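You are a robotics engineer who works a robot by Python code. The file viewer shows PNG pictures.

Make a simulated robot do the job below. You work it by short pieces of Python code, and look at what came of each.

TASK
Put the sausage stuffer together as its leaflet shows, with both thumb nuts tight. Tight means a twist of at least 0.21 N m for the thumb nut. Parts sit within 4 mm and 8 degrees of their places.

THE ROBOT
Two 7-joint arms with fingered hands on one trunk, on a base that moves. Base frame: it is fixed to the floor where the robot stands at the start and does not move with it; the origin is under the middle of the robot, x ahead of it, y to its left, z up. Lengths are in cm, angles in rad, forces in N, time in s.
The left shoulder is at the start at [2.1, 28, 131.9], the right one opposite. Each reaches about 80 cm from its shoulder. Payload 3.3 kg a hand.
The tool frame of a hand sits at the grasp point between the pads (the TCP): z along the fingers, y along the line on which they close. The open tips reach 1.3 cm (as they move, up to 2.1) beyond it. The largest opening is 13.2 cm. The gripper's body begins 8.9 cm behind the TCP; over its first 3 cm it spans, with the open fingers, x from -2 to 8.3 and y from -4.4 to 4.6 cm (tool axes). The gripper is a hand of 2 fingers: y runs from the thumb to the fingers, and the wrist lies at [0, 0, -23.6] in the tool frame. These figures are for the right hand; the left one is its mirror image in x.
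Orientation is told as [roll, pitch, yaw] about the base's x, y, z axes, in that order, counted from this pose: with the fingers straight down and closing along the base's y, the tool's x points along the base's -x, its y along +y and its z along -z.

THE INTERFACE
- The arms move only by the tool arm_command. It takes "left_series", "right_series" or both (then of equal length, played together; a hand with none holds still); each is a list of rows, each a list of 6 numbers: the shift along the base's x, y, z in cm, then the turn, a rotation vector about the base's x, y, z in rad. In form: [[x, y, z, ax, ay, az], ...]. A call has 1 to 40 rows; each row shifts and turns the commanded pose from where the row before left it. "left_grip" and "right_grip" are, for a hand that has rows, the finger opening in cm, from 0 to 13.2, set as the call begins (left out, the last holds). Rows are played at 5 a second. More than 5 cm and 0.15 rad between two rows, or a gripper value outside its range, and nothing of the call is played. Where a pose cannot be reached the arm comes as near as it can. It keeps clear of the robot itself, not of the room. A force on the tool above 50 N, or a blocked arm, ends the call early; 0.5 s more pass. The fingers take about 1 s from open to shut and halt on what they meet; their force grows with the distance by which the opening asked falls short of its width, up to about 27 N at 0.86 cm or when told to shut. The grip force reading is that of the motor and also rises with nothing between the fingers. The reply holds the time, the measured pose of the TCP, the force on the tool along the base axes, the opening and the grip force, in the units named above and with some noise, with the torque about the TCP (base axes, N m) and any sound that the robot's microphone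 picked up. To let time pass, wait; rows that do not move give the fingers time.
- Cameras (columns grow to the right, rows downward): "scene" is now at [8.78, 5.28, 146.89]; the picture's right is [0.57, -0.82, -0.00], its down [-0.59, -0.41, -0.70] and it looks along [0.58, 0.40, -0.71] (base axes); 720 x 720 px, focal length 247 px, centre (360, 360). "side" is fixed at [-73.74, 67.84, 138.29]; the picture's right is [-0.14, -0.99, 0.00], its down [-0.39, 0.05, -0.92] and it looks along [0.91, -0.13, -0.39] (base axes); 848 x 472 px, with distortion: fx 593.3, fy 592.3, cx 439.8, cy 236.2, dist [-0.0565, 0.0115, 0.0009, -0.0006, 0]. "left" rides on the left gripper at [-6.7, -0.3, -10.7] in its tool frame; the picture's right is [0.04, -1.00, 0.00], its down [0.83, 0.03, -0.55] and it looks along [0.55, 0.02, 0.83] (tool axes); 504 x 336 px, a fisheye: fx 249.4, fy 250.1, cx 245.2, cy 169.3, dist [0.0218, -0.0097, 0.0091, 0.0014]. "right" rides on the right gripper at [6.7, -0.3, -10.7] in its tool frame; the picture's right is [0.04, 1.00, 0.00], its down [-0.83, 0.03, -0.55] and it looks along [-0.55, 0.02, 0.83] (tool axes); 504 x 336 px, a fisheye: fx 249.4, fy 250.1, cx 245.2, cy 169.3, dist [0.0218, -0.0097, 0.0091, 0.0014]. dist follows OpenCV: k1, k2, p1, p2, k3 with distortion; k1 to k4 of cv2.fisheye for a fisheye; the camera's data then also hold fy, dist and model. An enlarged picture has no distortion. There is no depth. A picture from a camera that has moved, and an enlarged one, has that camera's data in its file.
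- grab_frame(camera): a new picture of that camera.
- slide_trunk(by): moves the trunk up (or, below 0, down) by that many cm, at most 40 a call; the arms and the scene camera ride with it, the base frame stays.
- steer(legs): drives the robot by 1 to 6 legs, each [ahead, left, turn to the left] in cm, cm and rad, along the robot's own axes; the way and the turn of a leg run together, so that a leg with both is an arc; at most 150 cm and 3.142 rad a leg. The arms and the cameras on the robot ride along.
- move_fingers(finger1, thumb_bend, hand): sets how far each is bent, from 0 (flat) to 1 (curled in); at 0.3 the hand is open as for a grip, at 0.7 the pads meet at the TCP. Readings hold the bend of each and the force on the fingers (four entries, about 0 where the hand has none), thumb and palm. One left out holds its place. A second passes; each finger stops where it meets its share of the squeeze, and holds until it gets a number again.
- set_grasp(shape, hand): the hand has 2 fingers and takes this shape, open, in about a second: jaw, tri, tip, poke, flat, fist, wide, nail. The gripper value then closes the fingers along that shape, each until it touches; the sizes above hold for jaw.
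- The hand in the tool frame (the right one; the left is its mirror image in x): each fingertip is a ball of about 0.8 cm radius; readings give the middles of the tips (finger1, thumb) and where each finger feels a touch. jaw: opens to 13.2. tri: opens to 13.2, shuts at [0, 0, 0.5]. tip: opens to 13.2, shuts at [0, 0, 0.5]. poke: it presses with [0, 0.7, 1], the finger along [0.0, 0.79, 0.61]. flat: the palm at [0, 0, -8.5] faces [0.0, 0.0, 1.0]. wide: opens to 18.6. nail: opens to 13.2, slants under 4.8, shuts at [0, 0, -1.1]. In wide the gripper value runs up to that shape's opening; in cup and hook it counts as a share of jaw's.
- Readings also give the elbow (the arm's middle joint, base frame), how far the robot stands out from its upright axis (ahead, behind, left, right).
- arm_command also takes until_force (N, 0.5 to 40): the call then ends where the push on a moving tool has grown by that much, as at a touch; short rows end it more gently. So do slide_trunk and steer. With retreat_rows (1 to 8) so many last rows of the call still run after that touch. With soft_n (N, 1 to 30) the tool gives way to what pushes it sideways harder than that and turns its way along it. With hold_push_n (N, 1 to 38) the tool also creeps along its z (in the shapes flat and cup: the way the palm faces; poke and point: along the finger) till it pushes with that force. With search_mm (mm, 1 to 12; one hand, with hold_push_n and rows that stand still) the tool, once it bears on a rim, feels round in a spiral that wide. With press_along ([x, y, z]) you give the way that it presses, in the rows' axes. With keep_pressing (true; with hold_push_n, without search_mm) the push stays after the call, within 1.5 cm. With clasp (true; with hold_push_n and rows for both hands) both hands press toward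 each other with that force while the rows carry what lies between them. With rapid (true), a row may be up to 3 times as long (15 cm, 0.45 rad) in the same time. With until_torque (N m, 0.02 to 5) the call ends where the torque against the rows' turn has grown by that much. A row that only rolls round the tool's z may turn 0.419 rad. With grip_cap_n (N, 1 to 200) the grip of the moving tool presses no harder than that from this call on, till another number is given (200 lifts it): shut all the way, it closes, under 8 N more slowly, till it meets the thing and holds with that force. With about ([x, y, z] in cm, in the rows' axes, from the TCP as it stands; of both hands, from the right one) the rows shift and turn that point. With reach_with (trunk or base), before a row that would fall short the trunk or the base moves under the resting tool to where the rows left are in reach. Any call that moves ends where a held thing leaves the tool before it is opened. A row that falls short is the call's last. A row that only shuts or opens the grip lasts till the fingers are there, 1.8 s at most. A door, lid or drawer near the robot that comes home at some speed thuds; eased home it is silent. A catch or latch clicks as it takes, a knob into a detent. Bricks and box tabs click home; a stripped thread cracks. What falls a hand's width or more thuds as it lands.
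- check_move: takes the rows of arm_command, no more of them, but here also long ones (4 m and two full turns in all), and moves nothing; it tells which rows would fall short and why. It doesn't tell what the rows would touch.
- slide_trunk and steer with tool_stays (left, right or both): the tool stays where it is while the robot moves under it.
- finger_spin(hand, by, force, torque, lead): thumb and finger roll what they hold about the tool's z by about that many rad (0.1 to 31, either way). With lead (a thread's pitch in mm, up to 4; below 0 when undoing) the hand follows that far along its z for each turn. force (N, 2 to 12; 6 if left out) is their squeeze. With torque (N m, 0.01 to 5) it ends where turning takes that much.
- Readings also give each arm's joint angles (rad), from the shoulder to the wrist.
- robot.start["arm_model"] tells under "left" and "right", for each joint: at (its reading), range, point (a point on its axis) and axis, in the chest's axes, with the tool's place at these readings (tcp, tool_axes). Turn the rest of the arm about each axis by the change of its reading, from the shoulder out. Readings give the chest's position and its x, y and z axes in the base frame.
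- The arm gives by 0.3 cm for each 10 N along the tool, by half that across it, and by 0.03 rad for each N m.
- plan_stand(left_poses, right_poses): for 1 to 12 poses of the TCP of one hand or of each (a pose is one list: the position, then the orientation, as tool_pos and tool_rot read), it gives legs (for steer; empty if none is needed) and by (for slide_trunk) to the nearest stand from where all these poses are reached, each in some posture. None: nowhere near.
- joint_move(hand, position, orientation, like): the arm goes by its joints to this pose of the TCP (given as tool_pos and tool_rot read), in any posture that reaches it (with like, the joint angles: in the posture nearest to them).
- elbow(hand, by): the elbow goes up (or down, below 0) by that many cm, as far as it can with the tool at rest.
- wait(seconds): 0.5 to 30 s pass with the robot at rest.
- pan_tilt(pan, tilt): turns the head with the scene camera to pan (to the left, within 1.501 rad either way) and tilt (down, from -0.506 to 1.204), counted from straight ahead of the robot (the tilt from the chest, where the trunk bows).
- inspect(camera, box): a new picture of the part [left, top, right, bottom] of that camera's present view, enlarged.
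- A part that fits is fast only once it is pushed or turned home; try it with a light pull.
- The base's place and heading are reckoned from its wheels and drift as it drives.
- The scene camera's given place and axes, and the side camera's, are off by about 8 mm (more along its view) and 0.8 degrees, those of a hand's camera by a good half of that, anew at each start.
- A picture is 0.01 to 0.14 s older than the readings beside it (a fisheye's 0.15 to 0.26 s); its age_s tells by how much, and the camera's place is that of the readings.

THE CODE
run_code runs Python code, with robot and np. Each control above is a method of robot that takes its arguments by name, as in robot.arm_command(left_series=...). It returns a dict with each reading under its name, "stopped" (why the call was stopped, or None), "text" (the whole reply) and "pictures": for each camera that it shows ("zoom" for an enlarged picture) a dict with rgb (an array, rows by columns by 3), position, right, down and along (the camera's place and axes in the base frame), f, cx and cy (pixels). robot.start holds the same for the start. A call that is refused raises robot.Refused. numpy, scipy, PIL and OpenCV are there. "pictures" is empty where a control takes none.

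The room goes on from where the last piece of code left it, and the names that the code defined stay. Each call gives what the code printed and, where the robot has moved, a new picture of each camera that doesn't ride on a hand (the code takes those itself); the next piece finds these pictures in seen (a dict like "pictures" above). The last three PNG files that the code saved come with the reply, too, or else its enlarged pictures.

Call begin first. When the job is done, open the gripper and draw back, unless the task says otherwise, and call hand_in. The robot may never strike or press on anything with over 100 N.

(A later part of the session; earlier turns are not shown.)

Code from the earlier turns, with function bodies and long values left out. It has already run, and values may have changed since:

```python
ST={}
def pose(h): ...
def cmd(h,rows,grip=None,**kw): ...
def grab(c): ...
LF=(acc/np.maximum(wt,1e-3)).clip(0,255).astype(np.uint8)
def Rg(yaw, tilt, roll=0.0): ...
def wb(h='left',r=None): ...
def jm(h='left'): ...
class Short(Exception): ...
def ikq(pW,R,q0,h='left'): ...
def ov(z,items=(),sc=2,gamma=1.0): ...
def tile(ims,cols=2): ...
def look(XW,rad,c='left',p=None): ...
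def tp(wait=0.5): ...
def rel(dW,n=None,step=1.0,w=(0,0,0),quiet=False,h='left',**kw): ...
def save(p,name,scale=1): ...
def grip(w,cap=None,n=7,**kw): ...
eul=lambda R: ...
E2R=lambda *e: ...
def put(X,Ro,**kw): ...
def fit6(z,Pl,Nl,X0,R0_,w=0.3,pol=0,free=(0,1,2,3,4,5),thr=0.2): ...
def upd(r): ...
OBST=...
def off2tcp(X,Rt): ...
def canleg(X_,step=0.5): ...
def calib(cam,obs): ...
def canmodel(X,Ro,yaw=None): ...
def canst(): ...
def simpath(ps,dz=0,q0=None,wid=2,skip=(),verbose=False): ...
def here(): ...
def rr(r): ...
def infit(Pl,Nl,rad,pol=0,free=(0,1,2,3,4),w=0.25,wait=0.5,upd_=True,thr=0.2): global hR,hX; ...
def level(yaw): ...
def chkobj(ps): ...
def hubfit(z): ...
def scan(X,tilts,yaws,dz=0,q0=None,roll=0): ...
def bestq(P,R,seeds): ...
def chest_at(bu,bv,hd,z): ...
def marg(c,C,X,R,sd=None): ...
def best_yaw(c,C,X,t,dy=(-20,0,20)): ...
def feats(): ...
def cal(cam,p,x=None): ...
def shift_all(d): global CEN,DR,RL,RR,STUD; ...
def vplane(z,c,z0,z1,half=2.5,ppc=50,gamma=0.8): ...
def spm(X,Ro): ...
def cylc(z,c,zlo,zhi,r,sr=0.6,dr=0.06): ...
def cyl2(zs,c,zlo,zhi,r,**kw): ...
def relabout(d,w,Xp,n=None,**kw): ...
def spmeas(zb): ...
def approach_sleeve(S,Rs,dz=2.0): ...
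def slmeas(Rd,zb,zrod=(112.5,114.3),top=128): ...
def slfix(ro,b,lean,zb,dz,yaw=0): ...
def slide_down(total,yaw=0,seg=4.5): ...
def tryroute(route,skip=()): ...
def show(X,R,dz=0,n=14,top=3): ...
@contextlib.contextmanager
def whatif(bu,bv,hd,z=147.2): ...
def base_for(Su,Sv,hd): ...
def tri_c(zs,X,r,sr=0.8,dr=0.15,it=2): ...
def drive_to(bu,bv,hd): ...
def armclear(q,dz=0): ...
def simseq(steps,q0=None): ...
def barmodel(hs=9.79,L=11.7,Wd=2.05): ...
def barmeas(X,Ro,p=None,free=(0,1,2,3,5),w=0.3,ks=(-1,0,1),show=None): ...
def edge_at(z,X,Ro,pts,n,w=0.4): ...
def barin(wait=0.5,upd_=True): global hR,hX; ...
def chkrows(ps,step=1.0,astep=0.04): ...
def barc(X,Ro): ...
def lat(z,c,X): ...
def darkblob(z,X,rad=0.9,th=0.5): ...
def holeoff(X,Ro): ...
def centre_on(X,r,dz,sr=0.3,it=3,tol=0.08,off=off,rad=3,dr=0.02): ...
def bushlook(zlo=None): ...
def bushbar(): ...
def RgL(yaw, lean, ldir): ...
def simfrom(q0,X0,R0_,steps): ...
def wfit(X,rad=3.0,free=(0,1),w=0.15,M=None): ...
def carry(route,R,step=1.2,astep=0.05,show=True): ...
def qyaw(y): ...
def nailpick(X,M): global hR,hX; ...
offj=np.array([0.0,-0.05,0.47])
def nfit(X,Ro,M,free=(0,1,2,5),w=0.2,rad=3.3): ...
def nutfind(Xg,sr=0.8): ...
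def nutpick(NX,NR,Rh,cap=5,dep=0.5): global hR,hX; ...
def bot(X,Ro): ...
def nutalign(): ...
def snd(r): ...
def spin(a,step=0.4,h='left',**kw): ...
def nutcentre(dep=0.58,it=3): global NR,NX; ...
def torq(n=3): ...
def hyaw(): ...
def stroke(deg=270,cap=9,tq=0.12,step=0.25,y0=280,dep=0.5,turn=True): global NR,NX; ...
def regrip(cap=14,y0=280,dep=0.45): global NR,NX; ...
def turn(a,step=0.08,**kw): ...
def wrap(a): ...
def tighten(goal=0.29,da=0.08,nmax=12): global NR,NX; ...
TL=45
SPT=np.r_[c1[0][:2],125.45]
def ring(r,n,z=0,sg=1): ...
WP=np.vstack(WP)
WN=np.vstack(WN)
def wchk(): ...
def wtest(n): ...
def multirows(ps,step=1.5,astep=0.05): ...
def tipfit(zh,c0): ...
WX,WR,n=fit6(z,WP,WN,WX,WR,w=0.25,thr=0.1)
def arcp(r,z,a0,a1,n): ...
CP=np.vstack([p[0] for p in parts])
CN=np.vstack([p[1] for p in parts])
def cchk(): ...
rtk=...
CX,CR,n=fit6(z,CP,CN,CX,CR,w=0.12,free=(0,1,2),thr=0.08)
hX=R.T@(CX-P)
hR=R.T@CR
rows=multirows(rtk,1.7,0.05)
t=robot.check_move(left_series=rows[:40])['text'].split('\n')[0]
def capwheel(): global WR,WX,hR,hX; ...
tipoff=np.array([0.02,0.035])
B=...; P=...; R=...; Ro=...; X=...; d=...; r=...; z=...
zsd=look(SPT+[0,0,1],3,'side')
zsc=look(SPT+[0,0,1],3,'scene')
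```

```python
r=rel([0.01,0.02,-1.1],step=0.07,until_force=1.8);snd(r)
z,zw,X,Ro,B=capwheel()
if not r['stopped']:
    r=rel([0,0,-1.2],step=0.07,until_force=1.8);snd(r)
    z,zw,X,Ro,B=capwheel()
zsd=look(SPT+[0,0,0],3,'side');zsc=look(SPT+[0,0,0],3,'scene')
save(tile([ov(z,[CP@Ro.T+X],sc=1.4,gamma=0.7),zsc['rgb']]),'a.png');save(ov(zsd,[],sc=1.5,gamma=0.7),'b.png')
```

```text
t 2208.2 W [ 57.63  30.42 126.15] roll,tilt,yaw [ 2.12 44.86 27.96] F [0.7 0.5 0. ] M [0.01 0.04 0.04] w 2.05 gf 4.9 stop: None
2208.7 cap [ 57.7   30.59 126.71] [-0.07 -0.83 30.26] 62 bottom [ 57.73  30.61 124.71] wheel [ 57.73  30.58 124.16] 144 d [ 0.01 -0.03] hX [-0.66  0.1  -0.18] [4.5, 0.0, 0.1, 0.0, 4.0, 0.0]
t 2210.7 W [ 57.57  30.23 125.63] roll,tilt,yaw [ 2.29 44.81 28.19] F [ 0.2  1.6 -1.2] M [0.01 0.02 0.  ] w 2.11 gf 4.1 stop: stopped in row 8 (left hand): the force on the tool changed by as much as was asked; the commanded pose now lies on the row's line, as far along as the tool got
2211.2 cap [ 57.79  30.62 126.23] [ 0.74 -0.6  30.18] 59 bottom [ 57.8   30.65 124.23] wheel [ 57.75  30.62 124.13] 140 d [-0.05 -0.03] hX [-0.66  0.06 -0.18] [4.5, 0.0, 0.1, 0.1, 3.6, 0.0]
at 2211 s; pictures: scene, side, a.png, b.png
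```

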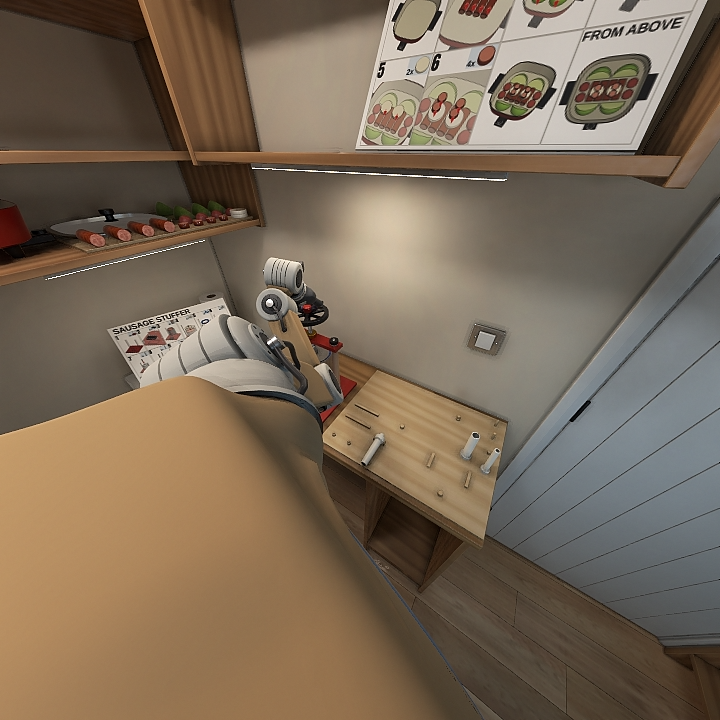

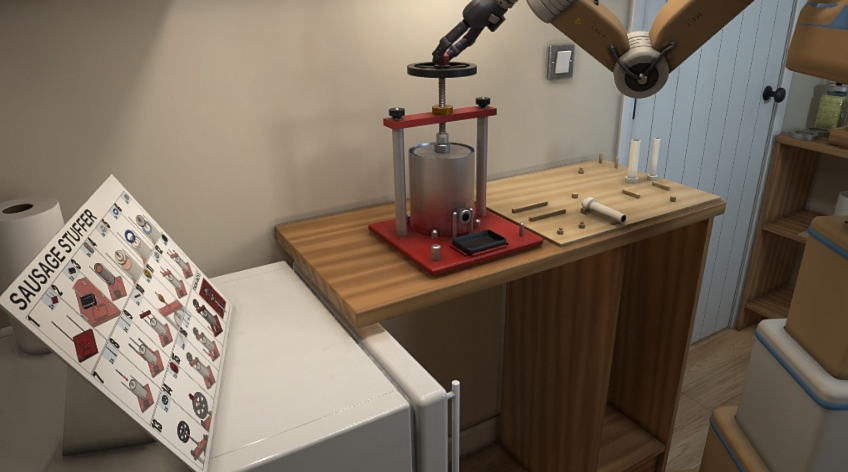

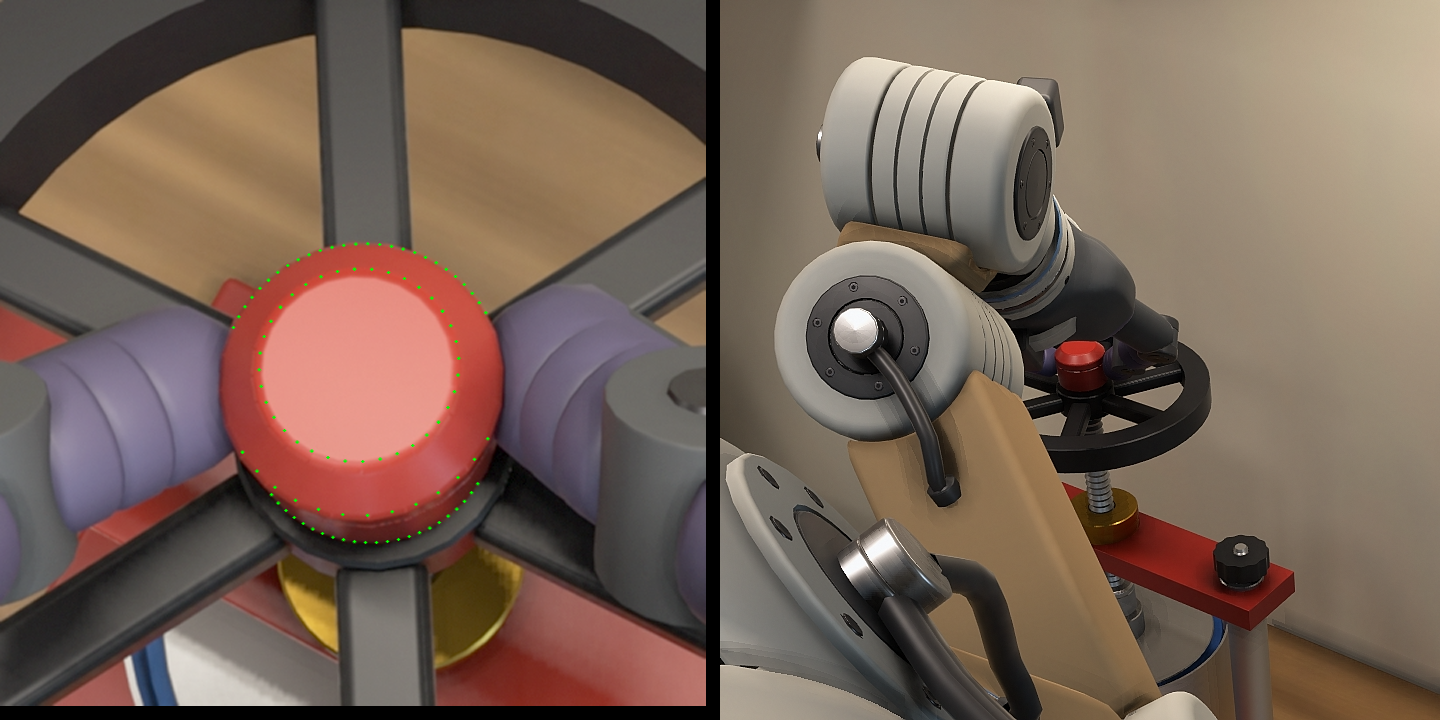

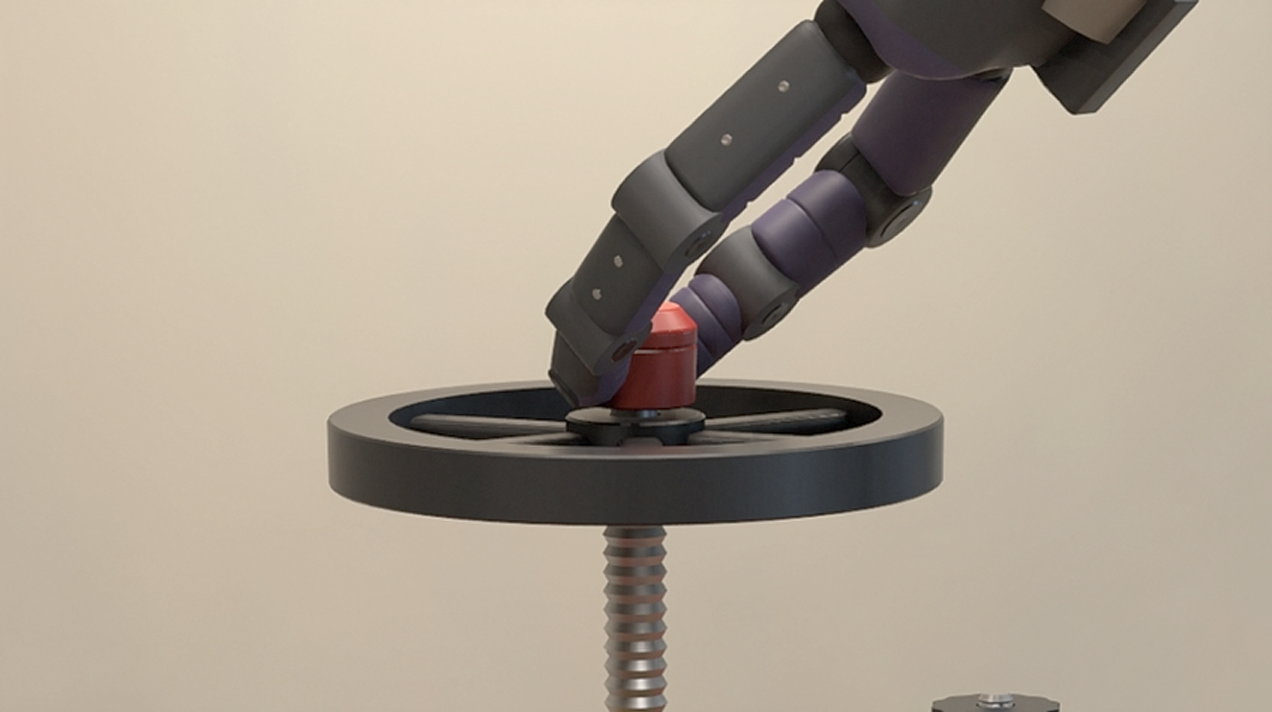

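```python
r=rel([0,0.08,-0.55],step=0.05,until_force=2.5);snd(r)
z,zw,X,Ro,B=capwheel()
zsd=look(SPT+[0,0,0],3,'side');zsc=look(SPT+[0,0,0],3,'scene')
save(tile([ov(z,[CP@Ro.T+X],sc=1.4,gamma=0.7),zsc['rgb']]),'a.png');save(ov(zsd,[],sc=1.5,gamma=0.7),'b.png')
```

```text
t 2213.8 W [ 57.39  30.33 125.37] roll,tilt,yaw [ 2.29 44.81 28.02] F [ 0.9 -0.1  0.6] M [-0.01 -0.04  0.  ] w 2.15 gf 5.1 stop: stopped in row 10 (left hand): the force on the tool changed by as much as was asked; the commanded pose now lies on the row's line, as far along as the tool got
2214.3 cap [ 57.81  30.4  126.  ] [ 1.27  1.01 30.2 ] 61 bottom [ 57.76  30.42 124.  ] wheel [ 57.77  30.38 124.14] 147 d [ 0.01 -0.04] hX [-0.72  0.04 -0.2 ] [3.8, 0.0, 0.0, 0.1, 3.9, 0.0]
at 2214 s; pictures: scene, side, a.png, b.png
```

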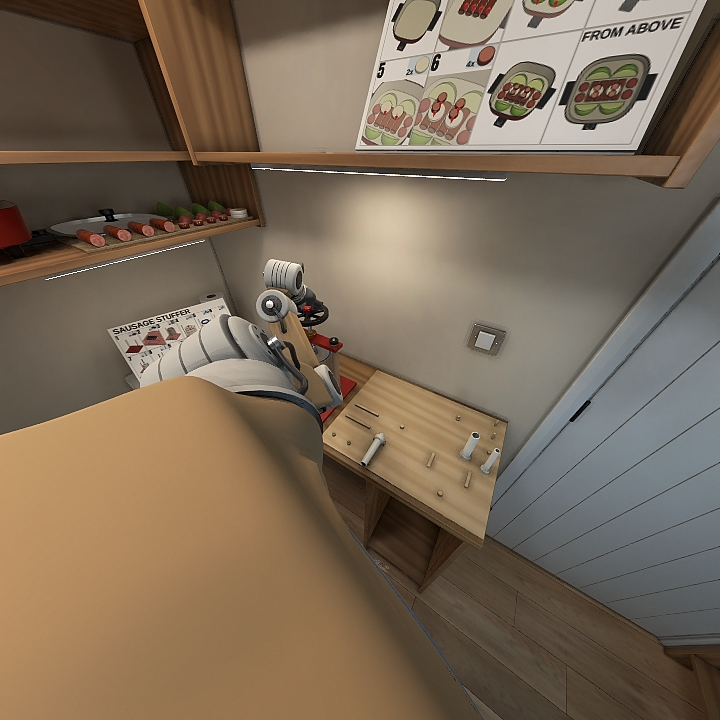

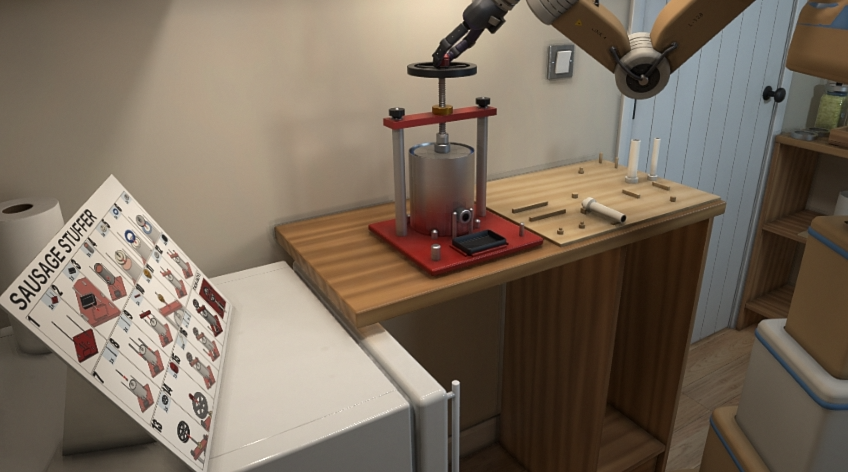

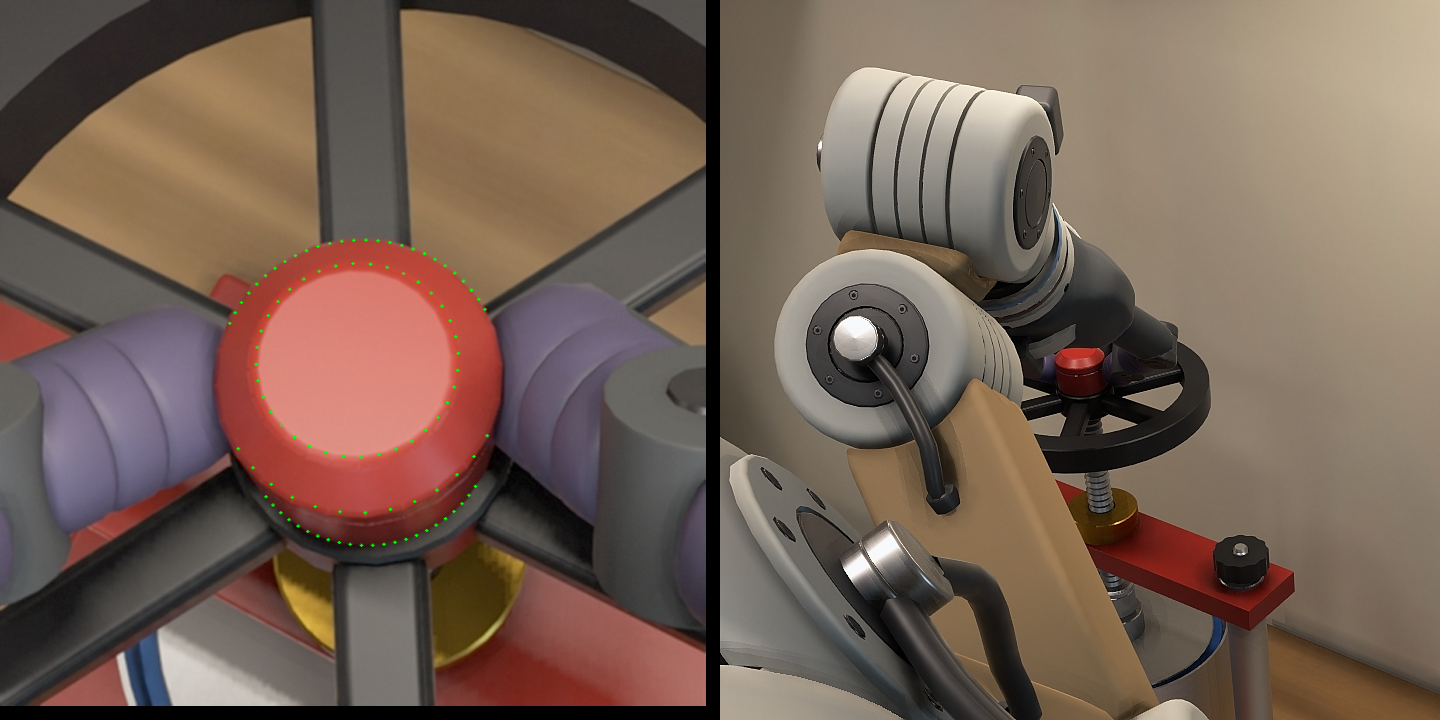

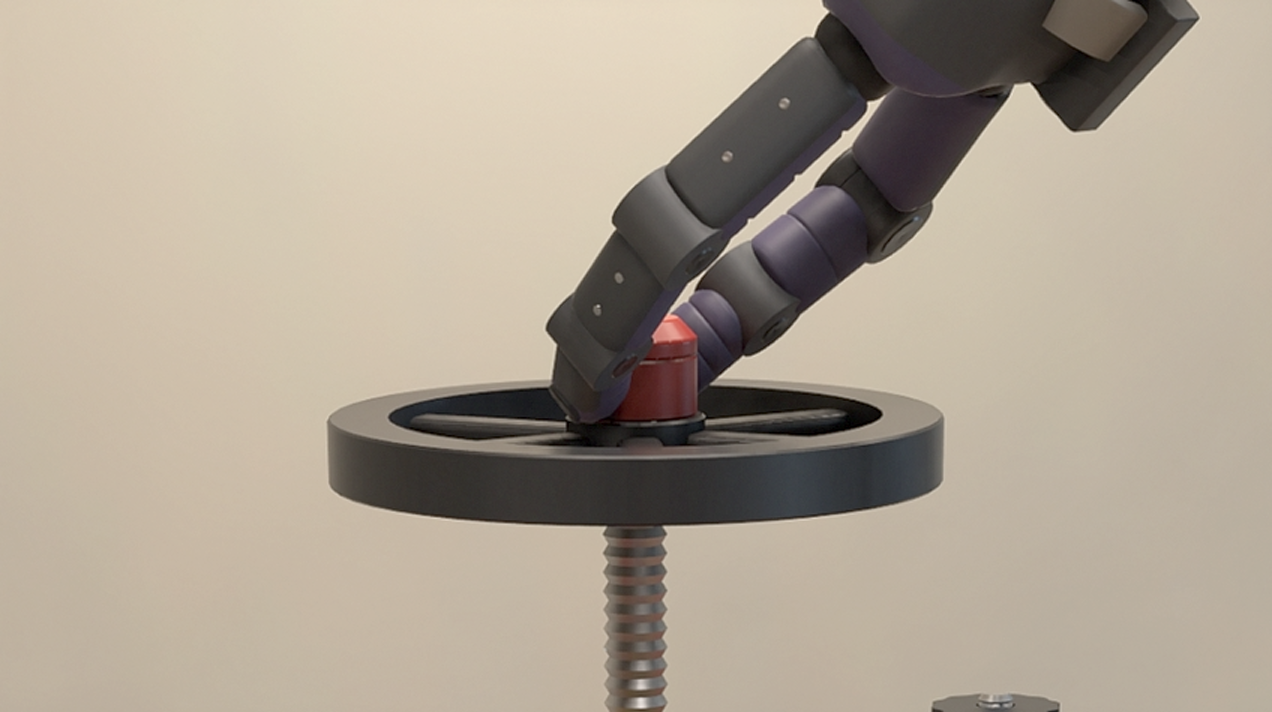

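```python
rel([0,0,0.05],n=1)
grip(4.2,n=6)
rel([0,0,3.6],step=0.5,until_force=3)
P,R=tp(0.5);p=grab('left');z=look(SPT,3,p=p);zw=look(WX,8,p=p)
CX,CR,n=fit6(z,CP,CN,np.r_[WX[:2],WX[2]+1.9],E2R(0,0,30),w=0.15,free=(0,1,2),thr=0.08);WX,WR,nw=fit6(zw,WP,WN,WX,WR,w=0.3,thr=0.1);print(CX,n,WX,eul(WR),nw)
zsd=look(SPT+[0,0,-0.5],2,'side')
save(ov(zw,[],sc=1.4,gamma=0.7),'a.png');save(ov(zsd,[],sc=2,gamma=0.6),'b.png')
```

```text
t 2214.7 W [ 57.35  30.32 125.36] roll,tilt,yaw [ 2.29 44.81 28.13] F [-0.8  0.7  1. ] M [-0.01 -0.01  0.  ] w 2.15 gf 5.1 stop: None
t 2216.7 W [ 57.37  30.34 125.37] roll,tilt,yaw [ 2.23 44.81 28.13] F [ 0.8 -0.7 -0.1] M [ 0.01 -0.   -0.02] w 4.23 gf 0.1 stop: None
  fingers [0.1, 0.0, 0.0, 0.0, 0.1, 0.0] [[0.02, 2.91, 0.52], [-0.04, -3.02, 0.48]]
t 2218.8 W [ 57.44  30.48 129.06] roll,tilt,yaw [ 2.23 44.81 28.13] F [0.2 0.  0.5] M [ 0.01  0.01 -0.02] w 4.23 gf 0.0 stop: None
[ 57.64  30.41 126.55] 31 [ 57.71  30.58 124.1 ] [ -0.22   0.13 150.11] 177
at 2219 s; pictures: scene, side, a.png, b.png
```

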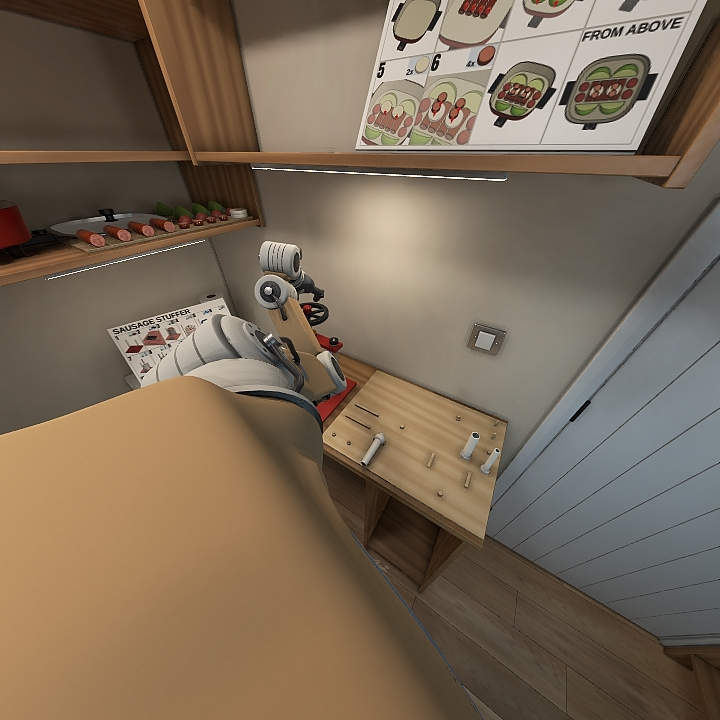

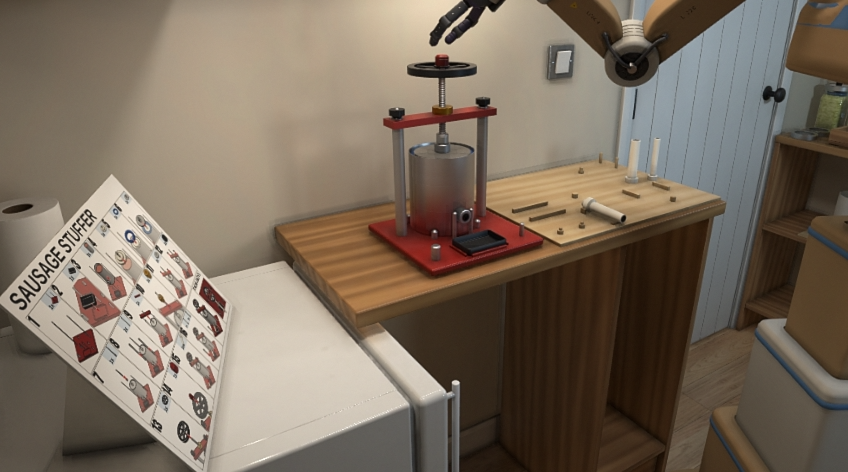

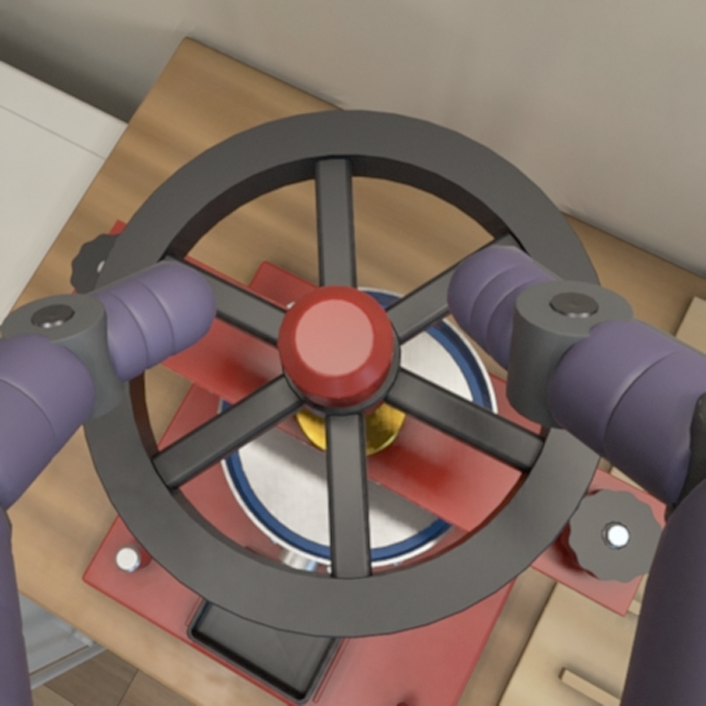

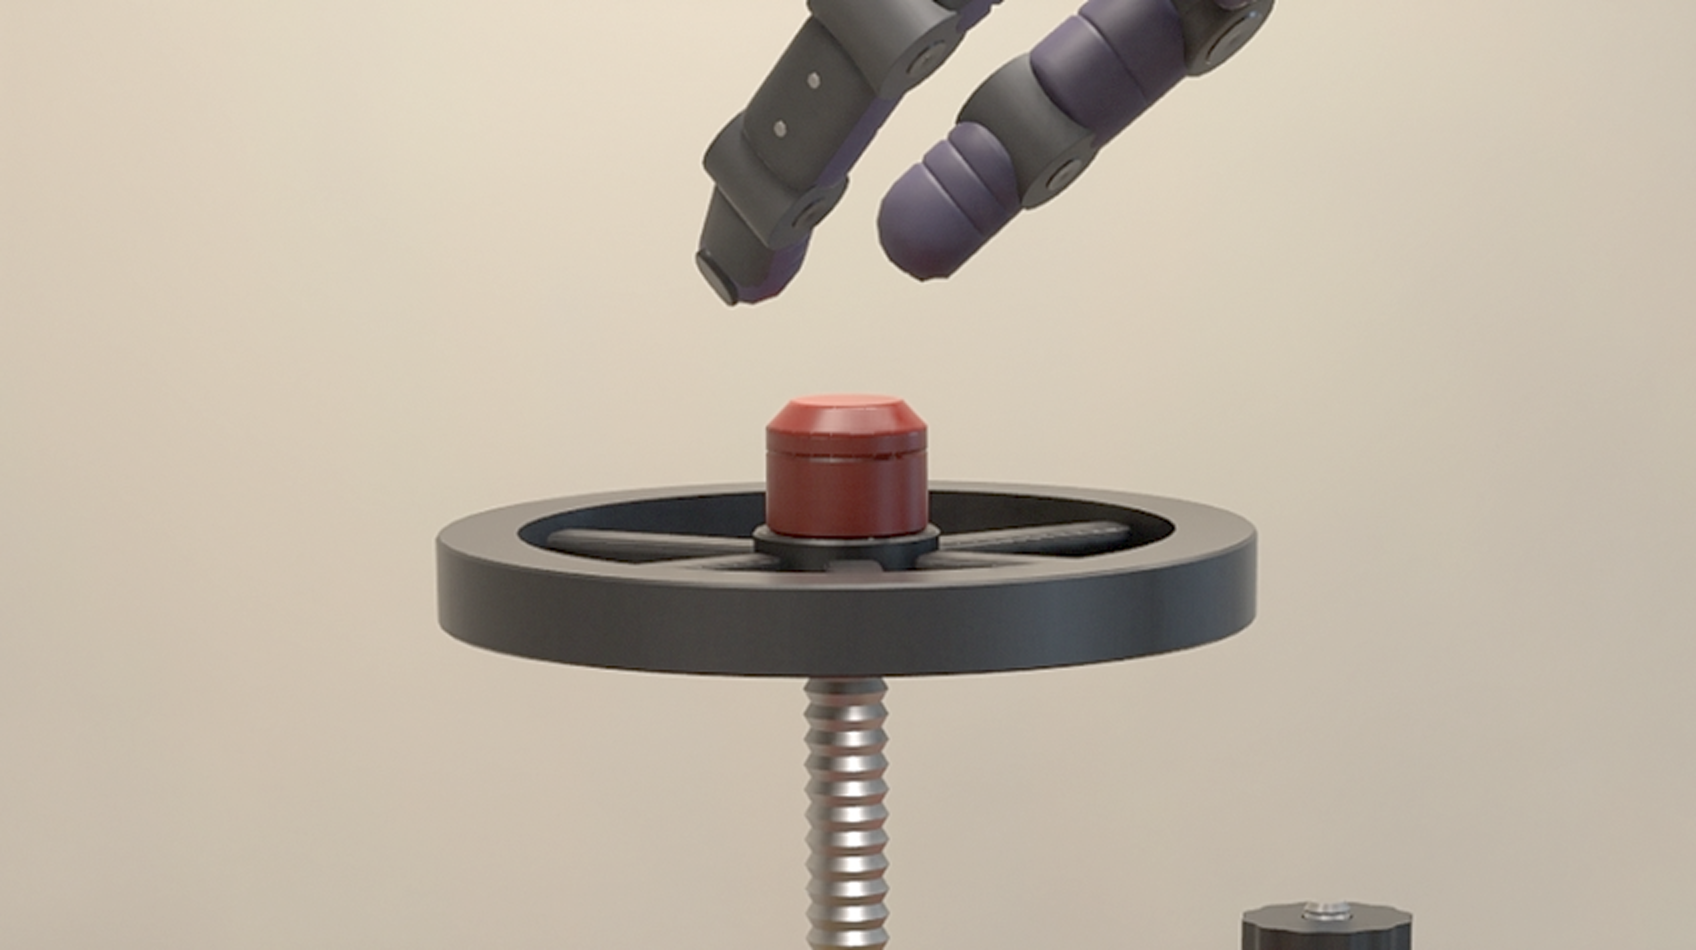

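```python
OBST['wheel']=((57.65,30.55),6.6,124.3);OBST['spindle']=((57.65,30.55),1.3,126.2)
zs1=look(np.array([49.3,30.7,96.0]),2,'side');zn1=look(np.array([46,-2.2,92.3]),4,'side');zn2=look(np.array([45,-2.2,92.3]),4,'scene')
save(tile([ov(zs1,[],sc=1.1,gamma=0.6),ov(zn1,[],sc=1.1,gamma=0.9)]),'a.png');save(zn2,'b.png',1.3)
save(np.hstack([LF[1130:1680,820:1240],LF[1130:1680,1590:2400]]),'c.png',1.55)
```

```text
at 2219 s; pictures: a.png, b.png, c.png
```

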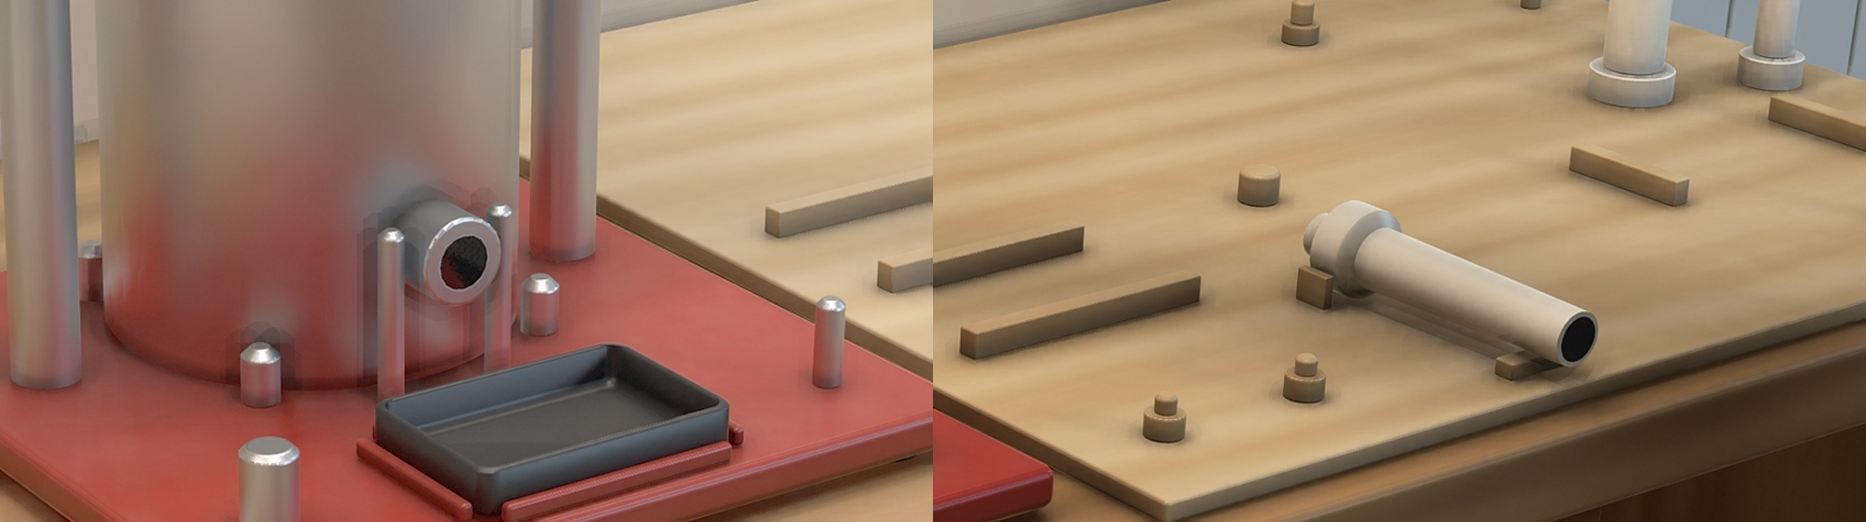

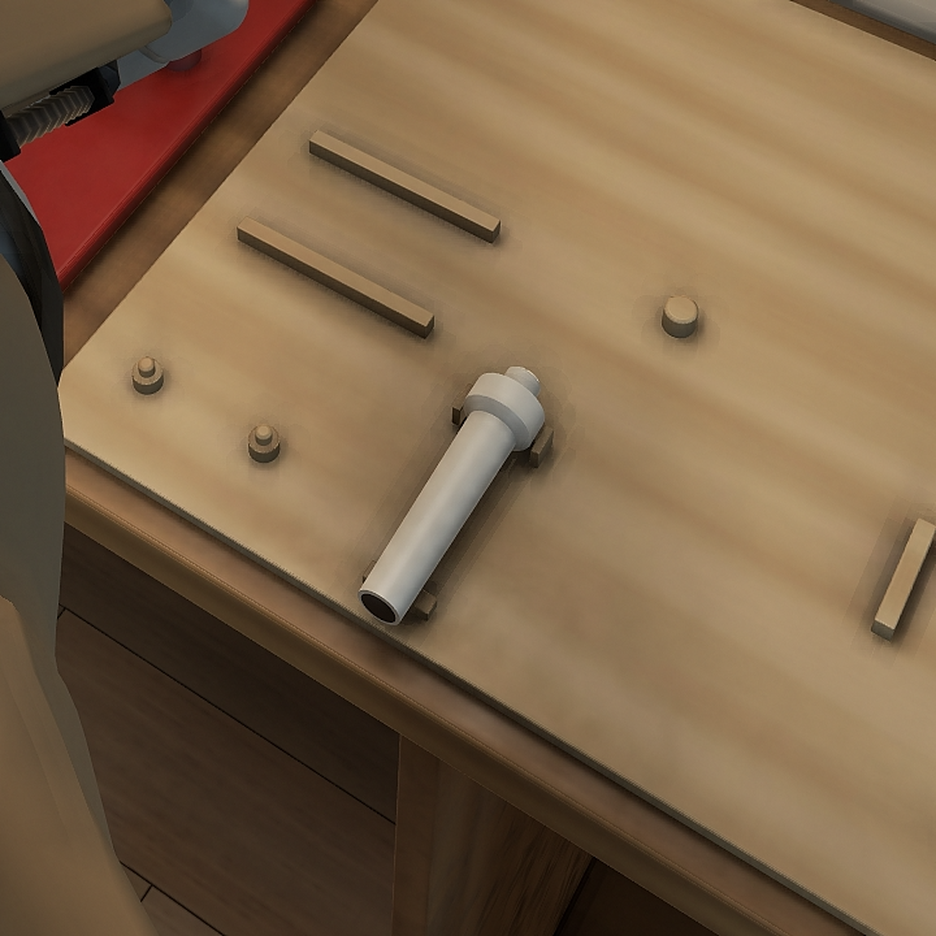

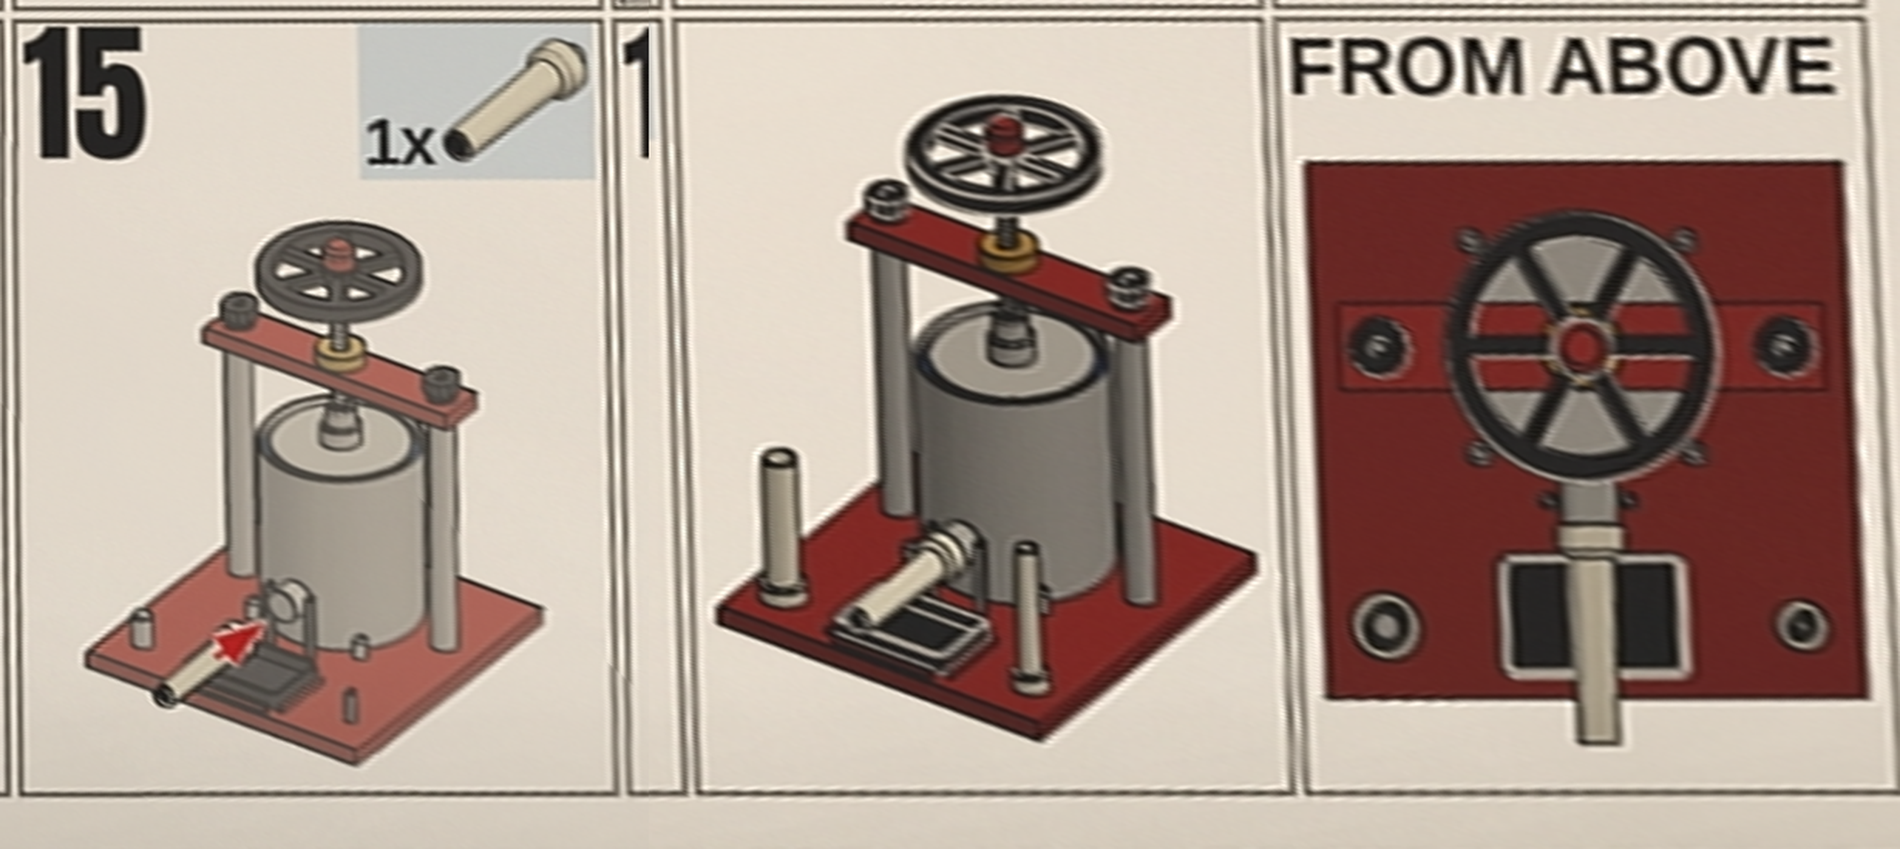

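```python
out=[(np.array([57.4,30.4,130.]),Rg(28,TL)),(np.array([62,19,130.]),Rg(25,TL)),(np.array([64,9,124.]),Rg(12,TL)),(np.array([58,0,111.]),Rg(0,TL)),(np.array([46,-2,101.]),Rg(0,TL))]
simseq([(x,R,0) for x,R in out]);chkrows(out,2.5,0.1)
q1=simfrom(ST['left_joint angles'],here()[0],pose('left')[1],[(x,R,0) for x,R in out][:0] or [(out[-1][0],out[-1][1],0)])
for tl in (45,30):
    print('tilt',tl)
    q1,e,m=ikq(np.array([45,-2.2,92.7]),Rg(0,tl),np.array([-0.2,0.2,0.3,1.6,0,-0.7,1.6]));print(q1,e,m)
    simfrom(q1,np.array([45,-2.2,92.7]),Rg(0,tl),[(np.array(x),Rg(0,tl),0) for x in [(45,-2.2,98.5),(42,10,98.5),(42,20,98.5),(42,30.7,98.5),(42,30.7,96.4),(45,30.7,96.4)]])
```

```text
[ 57.4  30.4 130. ] 0 [ 0.52  0.53  1.29  1.88 -0.35 -1.78  1.47] m 0.23 (12.1, 'wheel') elbow [ 33.17   6.85 127.3 ]
[ 62.  19. 130.] 0 [ 0.41  0.48  0.87  1.97 -0.18 -1.8   1.74] m 0.20 (13.0, 'wheel') elbow [ 31.49   5.82 125.44]
[ 64.   9. 124.] 0 [ 0.35  0.28  0.74  1.99 -0.15 -1.64  1.68] m 0.23 (15.1, 'wheel') elbow [ 28.35   1.28 122.36]
[ 58.   0. 111.] 0 [-0.05  0.07  0.61  2.04 -0.32 -1.23  1.89] m 0.41 (16.5, 'wheel') elbow [ 16.21   1.41 118.49]
[ 46.  -2. 101.] 0 [-0.55  0.19  0.04  2.06  0.41 -0.82  1.84] m 0.42 (12.7, 'counter') elbow [  5.87   9.99 121.62]
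25 rows: every row is in reach
[ 46.  -2. 101.] [ 1.03 -0.4   2.57  2.02 -1.02 -1.01  0.53] X (9.9, 'wheel') elbow [ 27. -21. 131.]
tilt 45
[-0.49  0.19 -0.05  1.71  0.4  -0.54  1.97] 1.3977725247324144e-15 0.5946720047154461
[45.  -2.2 98.5] [-0.55  0.22 -0.04  1.97  0.46 -0.73  1.89] m 0.54 (5.6, 'counter') elbow [  6.  11. 122.]
[42.  10.  98.5] [-0.79  0.15  0.48  1.95 -0.14 -0.5   2.14] m 0.36 (10.4, 'counter') elbow [  1.  13. 126.]
[42.  20.  98.5] [-0.66  0.1   1.    1.71 -0.66 -0.34  2.08] m 0.38 (11.2, 'counter') elbow [  2.  12. 124.]
[42.  30.7 98.5] [-0.6   0.32  1.27  1.26 -0.9  -0.17  1.93] m 0.51 (11.2, 'counter') elbow [  7.  16. 125.]
[42.  30.7 96.4] [-0.56  0.33  1.24  1.15 -0.87 -0.13  1.85] m 0.56 (9.3, 'counter') elbow [  8.  16. 124.]
[45.  30.7 96.4] [-0.51  0.4   1.21  1.09 -0.85 -0.16  1.85] m 0.60 (8.3, 'counter') elbow [ 11.  17. 124.]
tilt 30
[-0.4   0.19  0.13  1.79  0.06 -0.94  2.07] 1.6070139338018902e-15 0.5963372823880762
[45.  -2.2 98.5] [-0.44  0.19  0.21  2.02 -0.06 -1.15  2.12] m 0.49 (7.7, 'counter') elbow [  9.   9. 121.]
[42.  10.  98.5] [-0.59  0.16  0.76  1.98 -0.77 -0.87  2.42] m 0.48 (12.5, 'counter') elbow [  5.  12. 123.]
[42.  20.  98.5] [-0.63  0.29  1.    1.74 -0.94 -0.63  2.4 ] m 0.52 (12.7, 'counter') elbow [  6.  16. 125.]
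[42.  30.7 98.5] [-0.67  0.5   1.13  1.3  -0.99 -0.37  2.23] m 0.48 (12.5, 'wheel') elbow [ 10.  20. 128.]
[42.  30.7 96.4] [-0.62  0.49  1.11  1.22 -0.94 -0.36  2.14] m 0.48 (10.6, 'counter') elbow [ 11.  19. 127.]
[45.  30.7 96.4] [-0.58  0.58  1.03  1.14 -0.9  -0.35  2.17] m 0.53 (9.5, 'wheel') elbow [ 13.  20. 127.]
at 2219 s; pictures: scene, side
```

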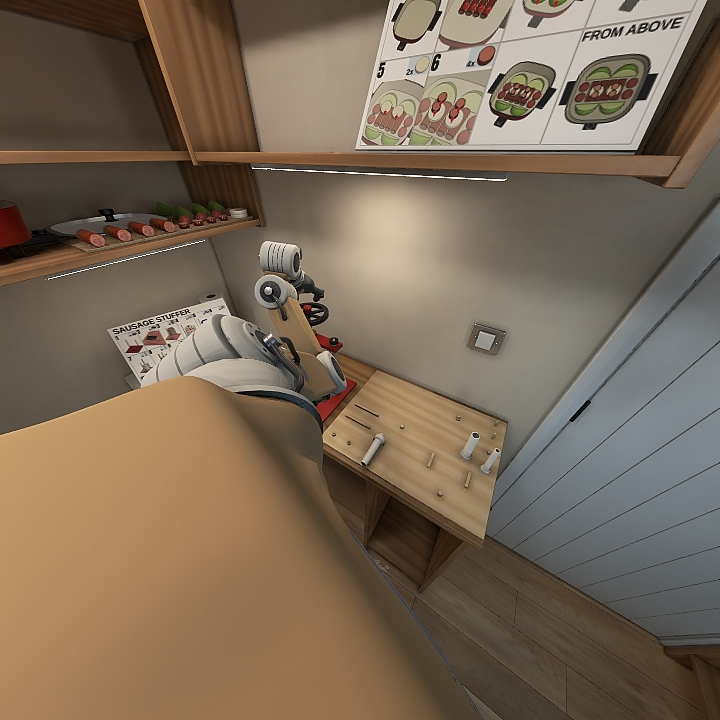

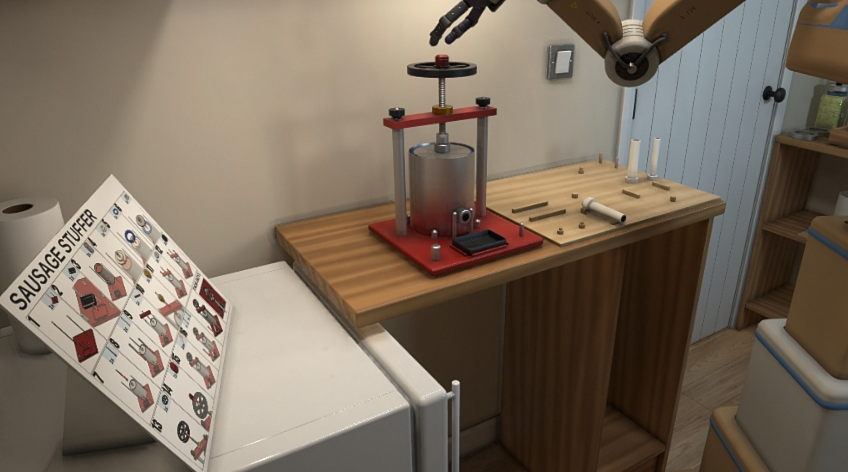

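```python
TN=60;Rn=Rg(0,TN)
q1,e,m=ikq(np.array([45,-2.2,92.6]),Rn,np.array([-0.49,0.19,-0.05,1.71,0.4,-0.54,1.97]));print(q1,e,m)
simfrom(q1,np.array([45,-2.2,92.6]),Rn,[(np.array(x),Rn,0) for x in [(45,-2.2,98.5),(42,10,98.5),(42,20,98.5),(42,30.7,98.5),(42,30.7,96.3),(45,30.7,96.3)]])
carry(out[:4],None,step=2.3,astep=0.1)
nxt=[(np.array([47,-2,101.]),Rn),(np.array([45,-2.2,93.]),Rn),(np.array([45,-2.2,99.]),Rn),(np.array([42,10,99.]),Rn),(np.array([42,30.7,99.]),Rn),(np.array([45,30.7,96.5]),Rn)]
chkrows(nxt,2.2,0.1)
```

```text
[-0.47  0.19 -0.21  1.47  0.65 -0.12  2.04] 1.1129767682183361e-15 0.5922663647224022
[45.  -2.2 98.5] [-0.57  0.24 -0.21  1.79  0.69 -0.3   1.93] m 0.58 (3.9, 'counter') elbow [  6.  11. 122.]
[42.  10.  98.5] [-0.82  0.61 -0.29  1.73  0.81 -0.2   2.39] m 0.33 (8.3, 'counter') elbow [  8.  21. 129.]
[42.  20.  98.5] [-0.97  0.6   0.02  1.54  0.57  0.04  2.58] m 0.18 (9.6, 'counter') elbow [  7.  22. 132.]
[42.  30.7 98.5] [-0.76  0.35  0.88  1.15 -0.42  0.37  2.08] m 0.18 (9.6, 'counter') elbow [  5.  18. 127.]
[42.  30.7 96.3] [-0.59  0.34  1.1   0.93 -0.7   0.35  1.77] m 0.44 (7.9, 'counter') elbow [  8.  16. 125.]
[45.  30.7 96.3] [-0.52  0.39  1.09  0.87 -0.7   0.31  1.75] m 0.58 (6.1, 'counter') elbow [ 11.  16. 124.]
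t 2220.0 W [ 57.4   30.24 130.12] roll,tilt,yaw [ 0.06 45.15 27.79] F [-0.   0.9 -0.4] M [ 0.03  0.01 -0.01] w 4.23 gf 0.0 stop: None
q [ 0.63  0.52  1.38  1.88 -0.64 -1.81  1.59] margin [1.78 0.92 1.19 0.63 0.83 0.19 1.41] elbow [ 35.17   5.74 128.51] chest z 147.4
t 2221.7 W [ 61.95  19.13 129.91] roll,tilt,yaw [ 0.17 44.86 24.87] F [0.7 0.5 0. ] M [ 0.01 -0.01 -0.01] w 4.23 gf 0.1 stop: None
q [ 0.56  0.41  1.03  1.96 -0.62 -1.84  1.92] margin [1.71 0.81 1.54 0.55 0.85 0.17 1.08] elbow [ 33.59   2.8  126.12] chest z 147.36
t 2223.8 W [ 64.08   9.03 124.  ] roll,tilt,yaw [ 0.11 45.15 12.32] F [-0.2 -0.1  0.1] M [ 0.01 -0.02  0.  ] w 4.23 gf 0.0 stop: None
q [ 0.45  0.22  0.91  1.98 -0.63 -1.66  1.94] margin [1.6  0.62 1.65 0.53 0.83 0.34 1.06] elbow [ 29.74  -0.99 123.03] chest z 147.34
t 2226.0 W [ 58.08  -0.16 111.  ] roll,tilt,yaw [-0.29 44.98  0.06] F [ 0.   0.1 -0.5] M [-0.05  0.   -0.02] w 4.23 gf 0.0 stop: None
q [-0.07  0.14  0.62  2.05 -0.52 -1.23  2.13] margin [1.08 0.54 1.95 0.46 0.94 0.78 0.87] elbow [ 16.38   3.85 118.76] chest z 147.24
32 rows: every row is in reach
at 2226 s; pictures: scene, side
```

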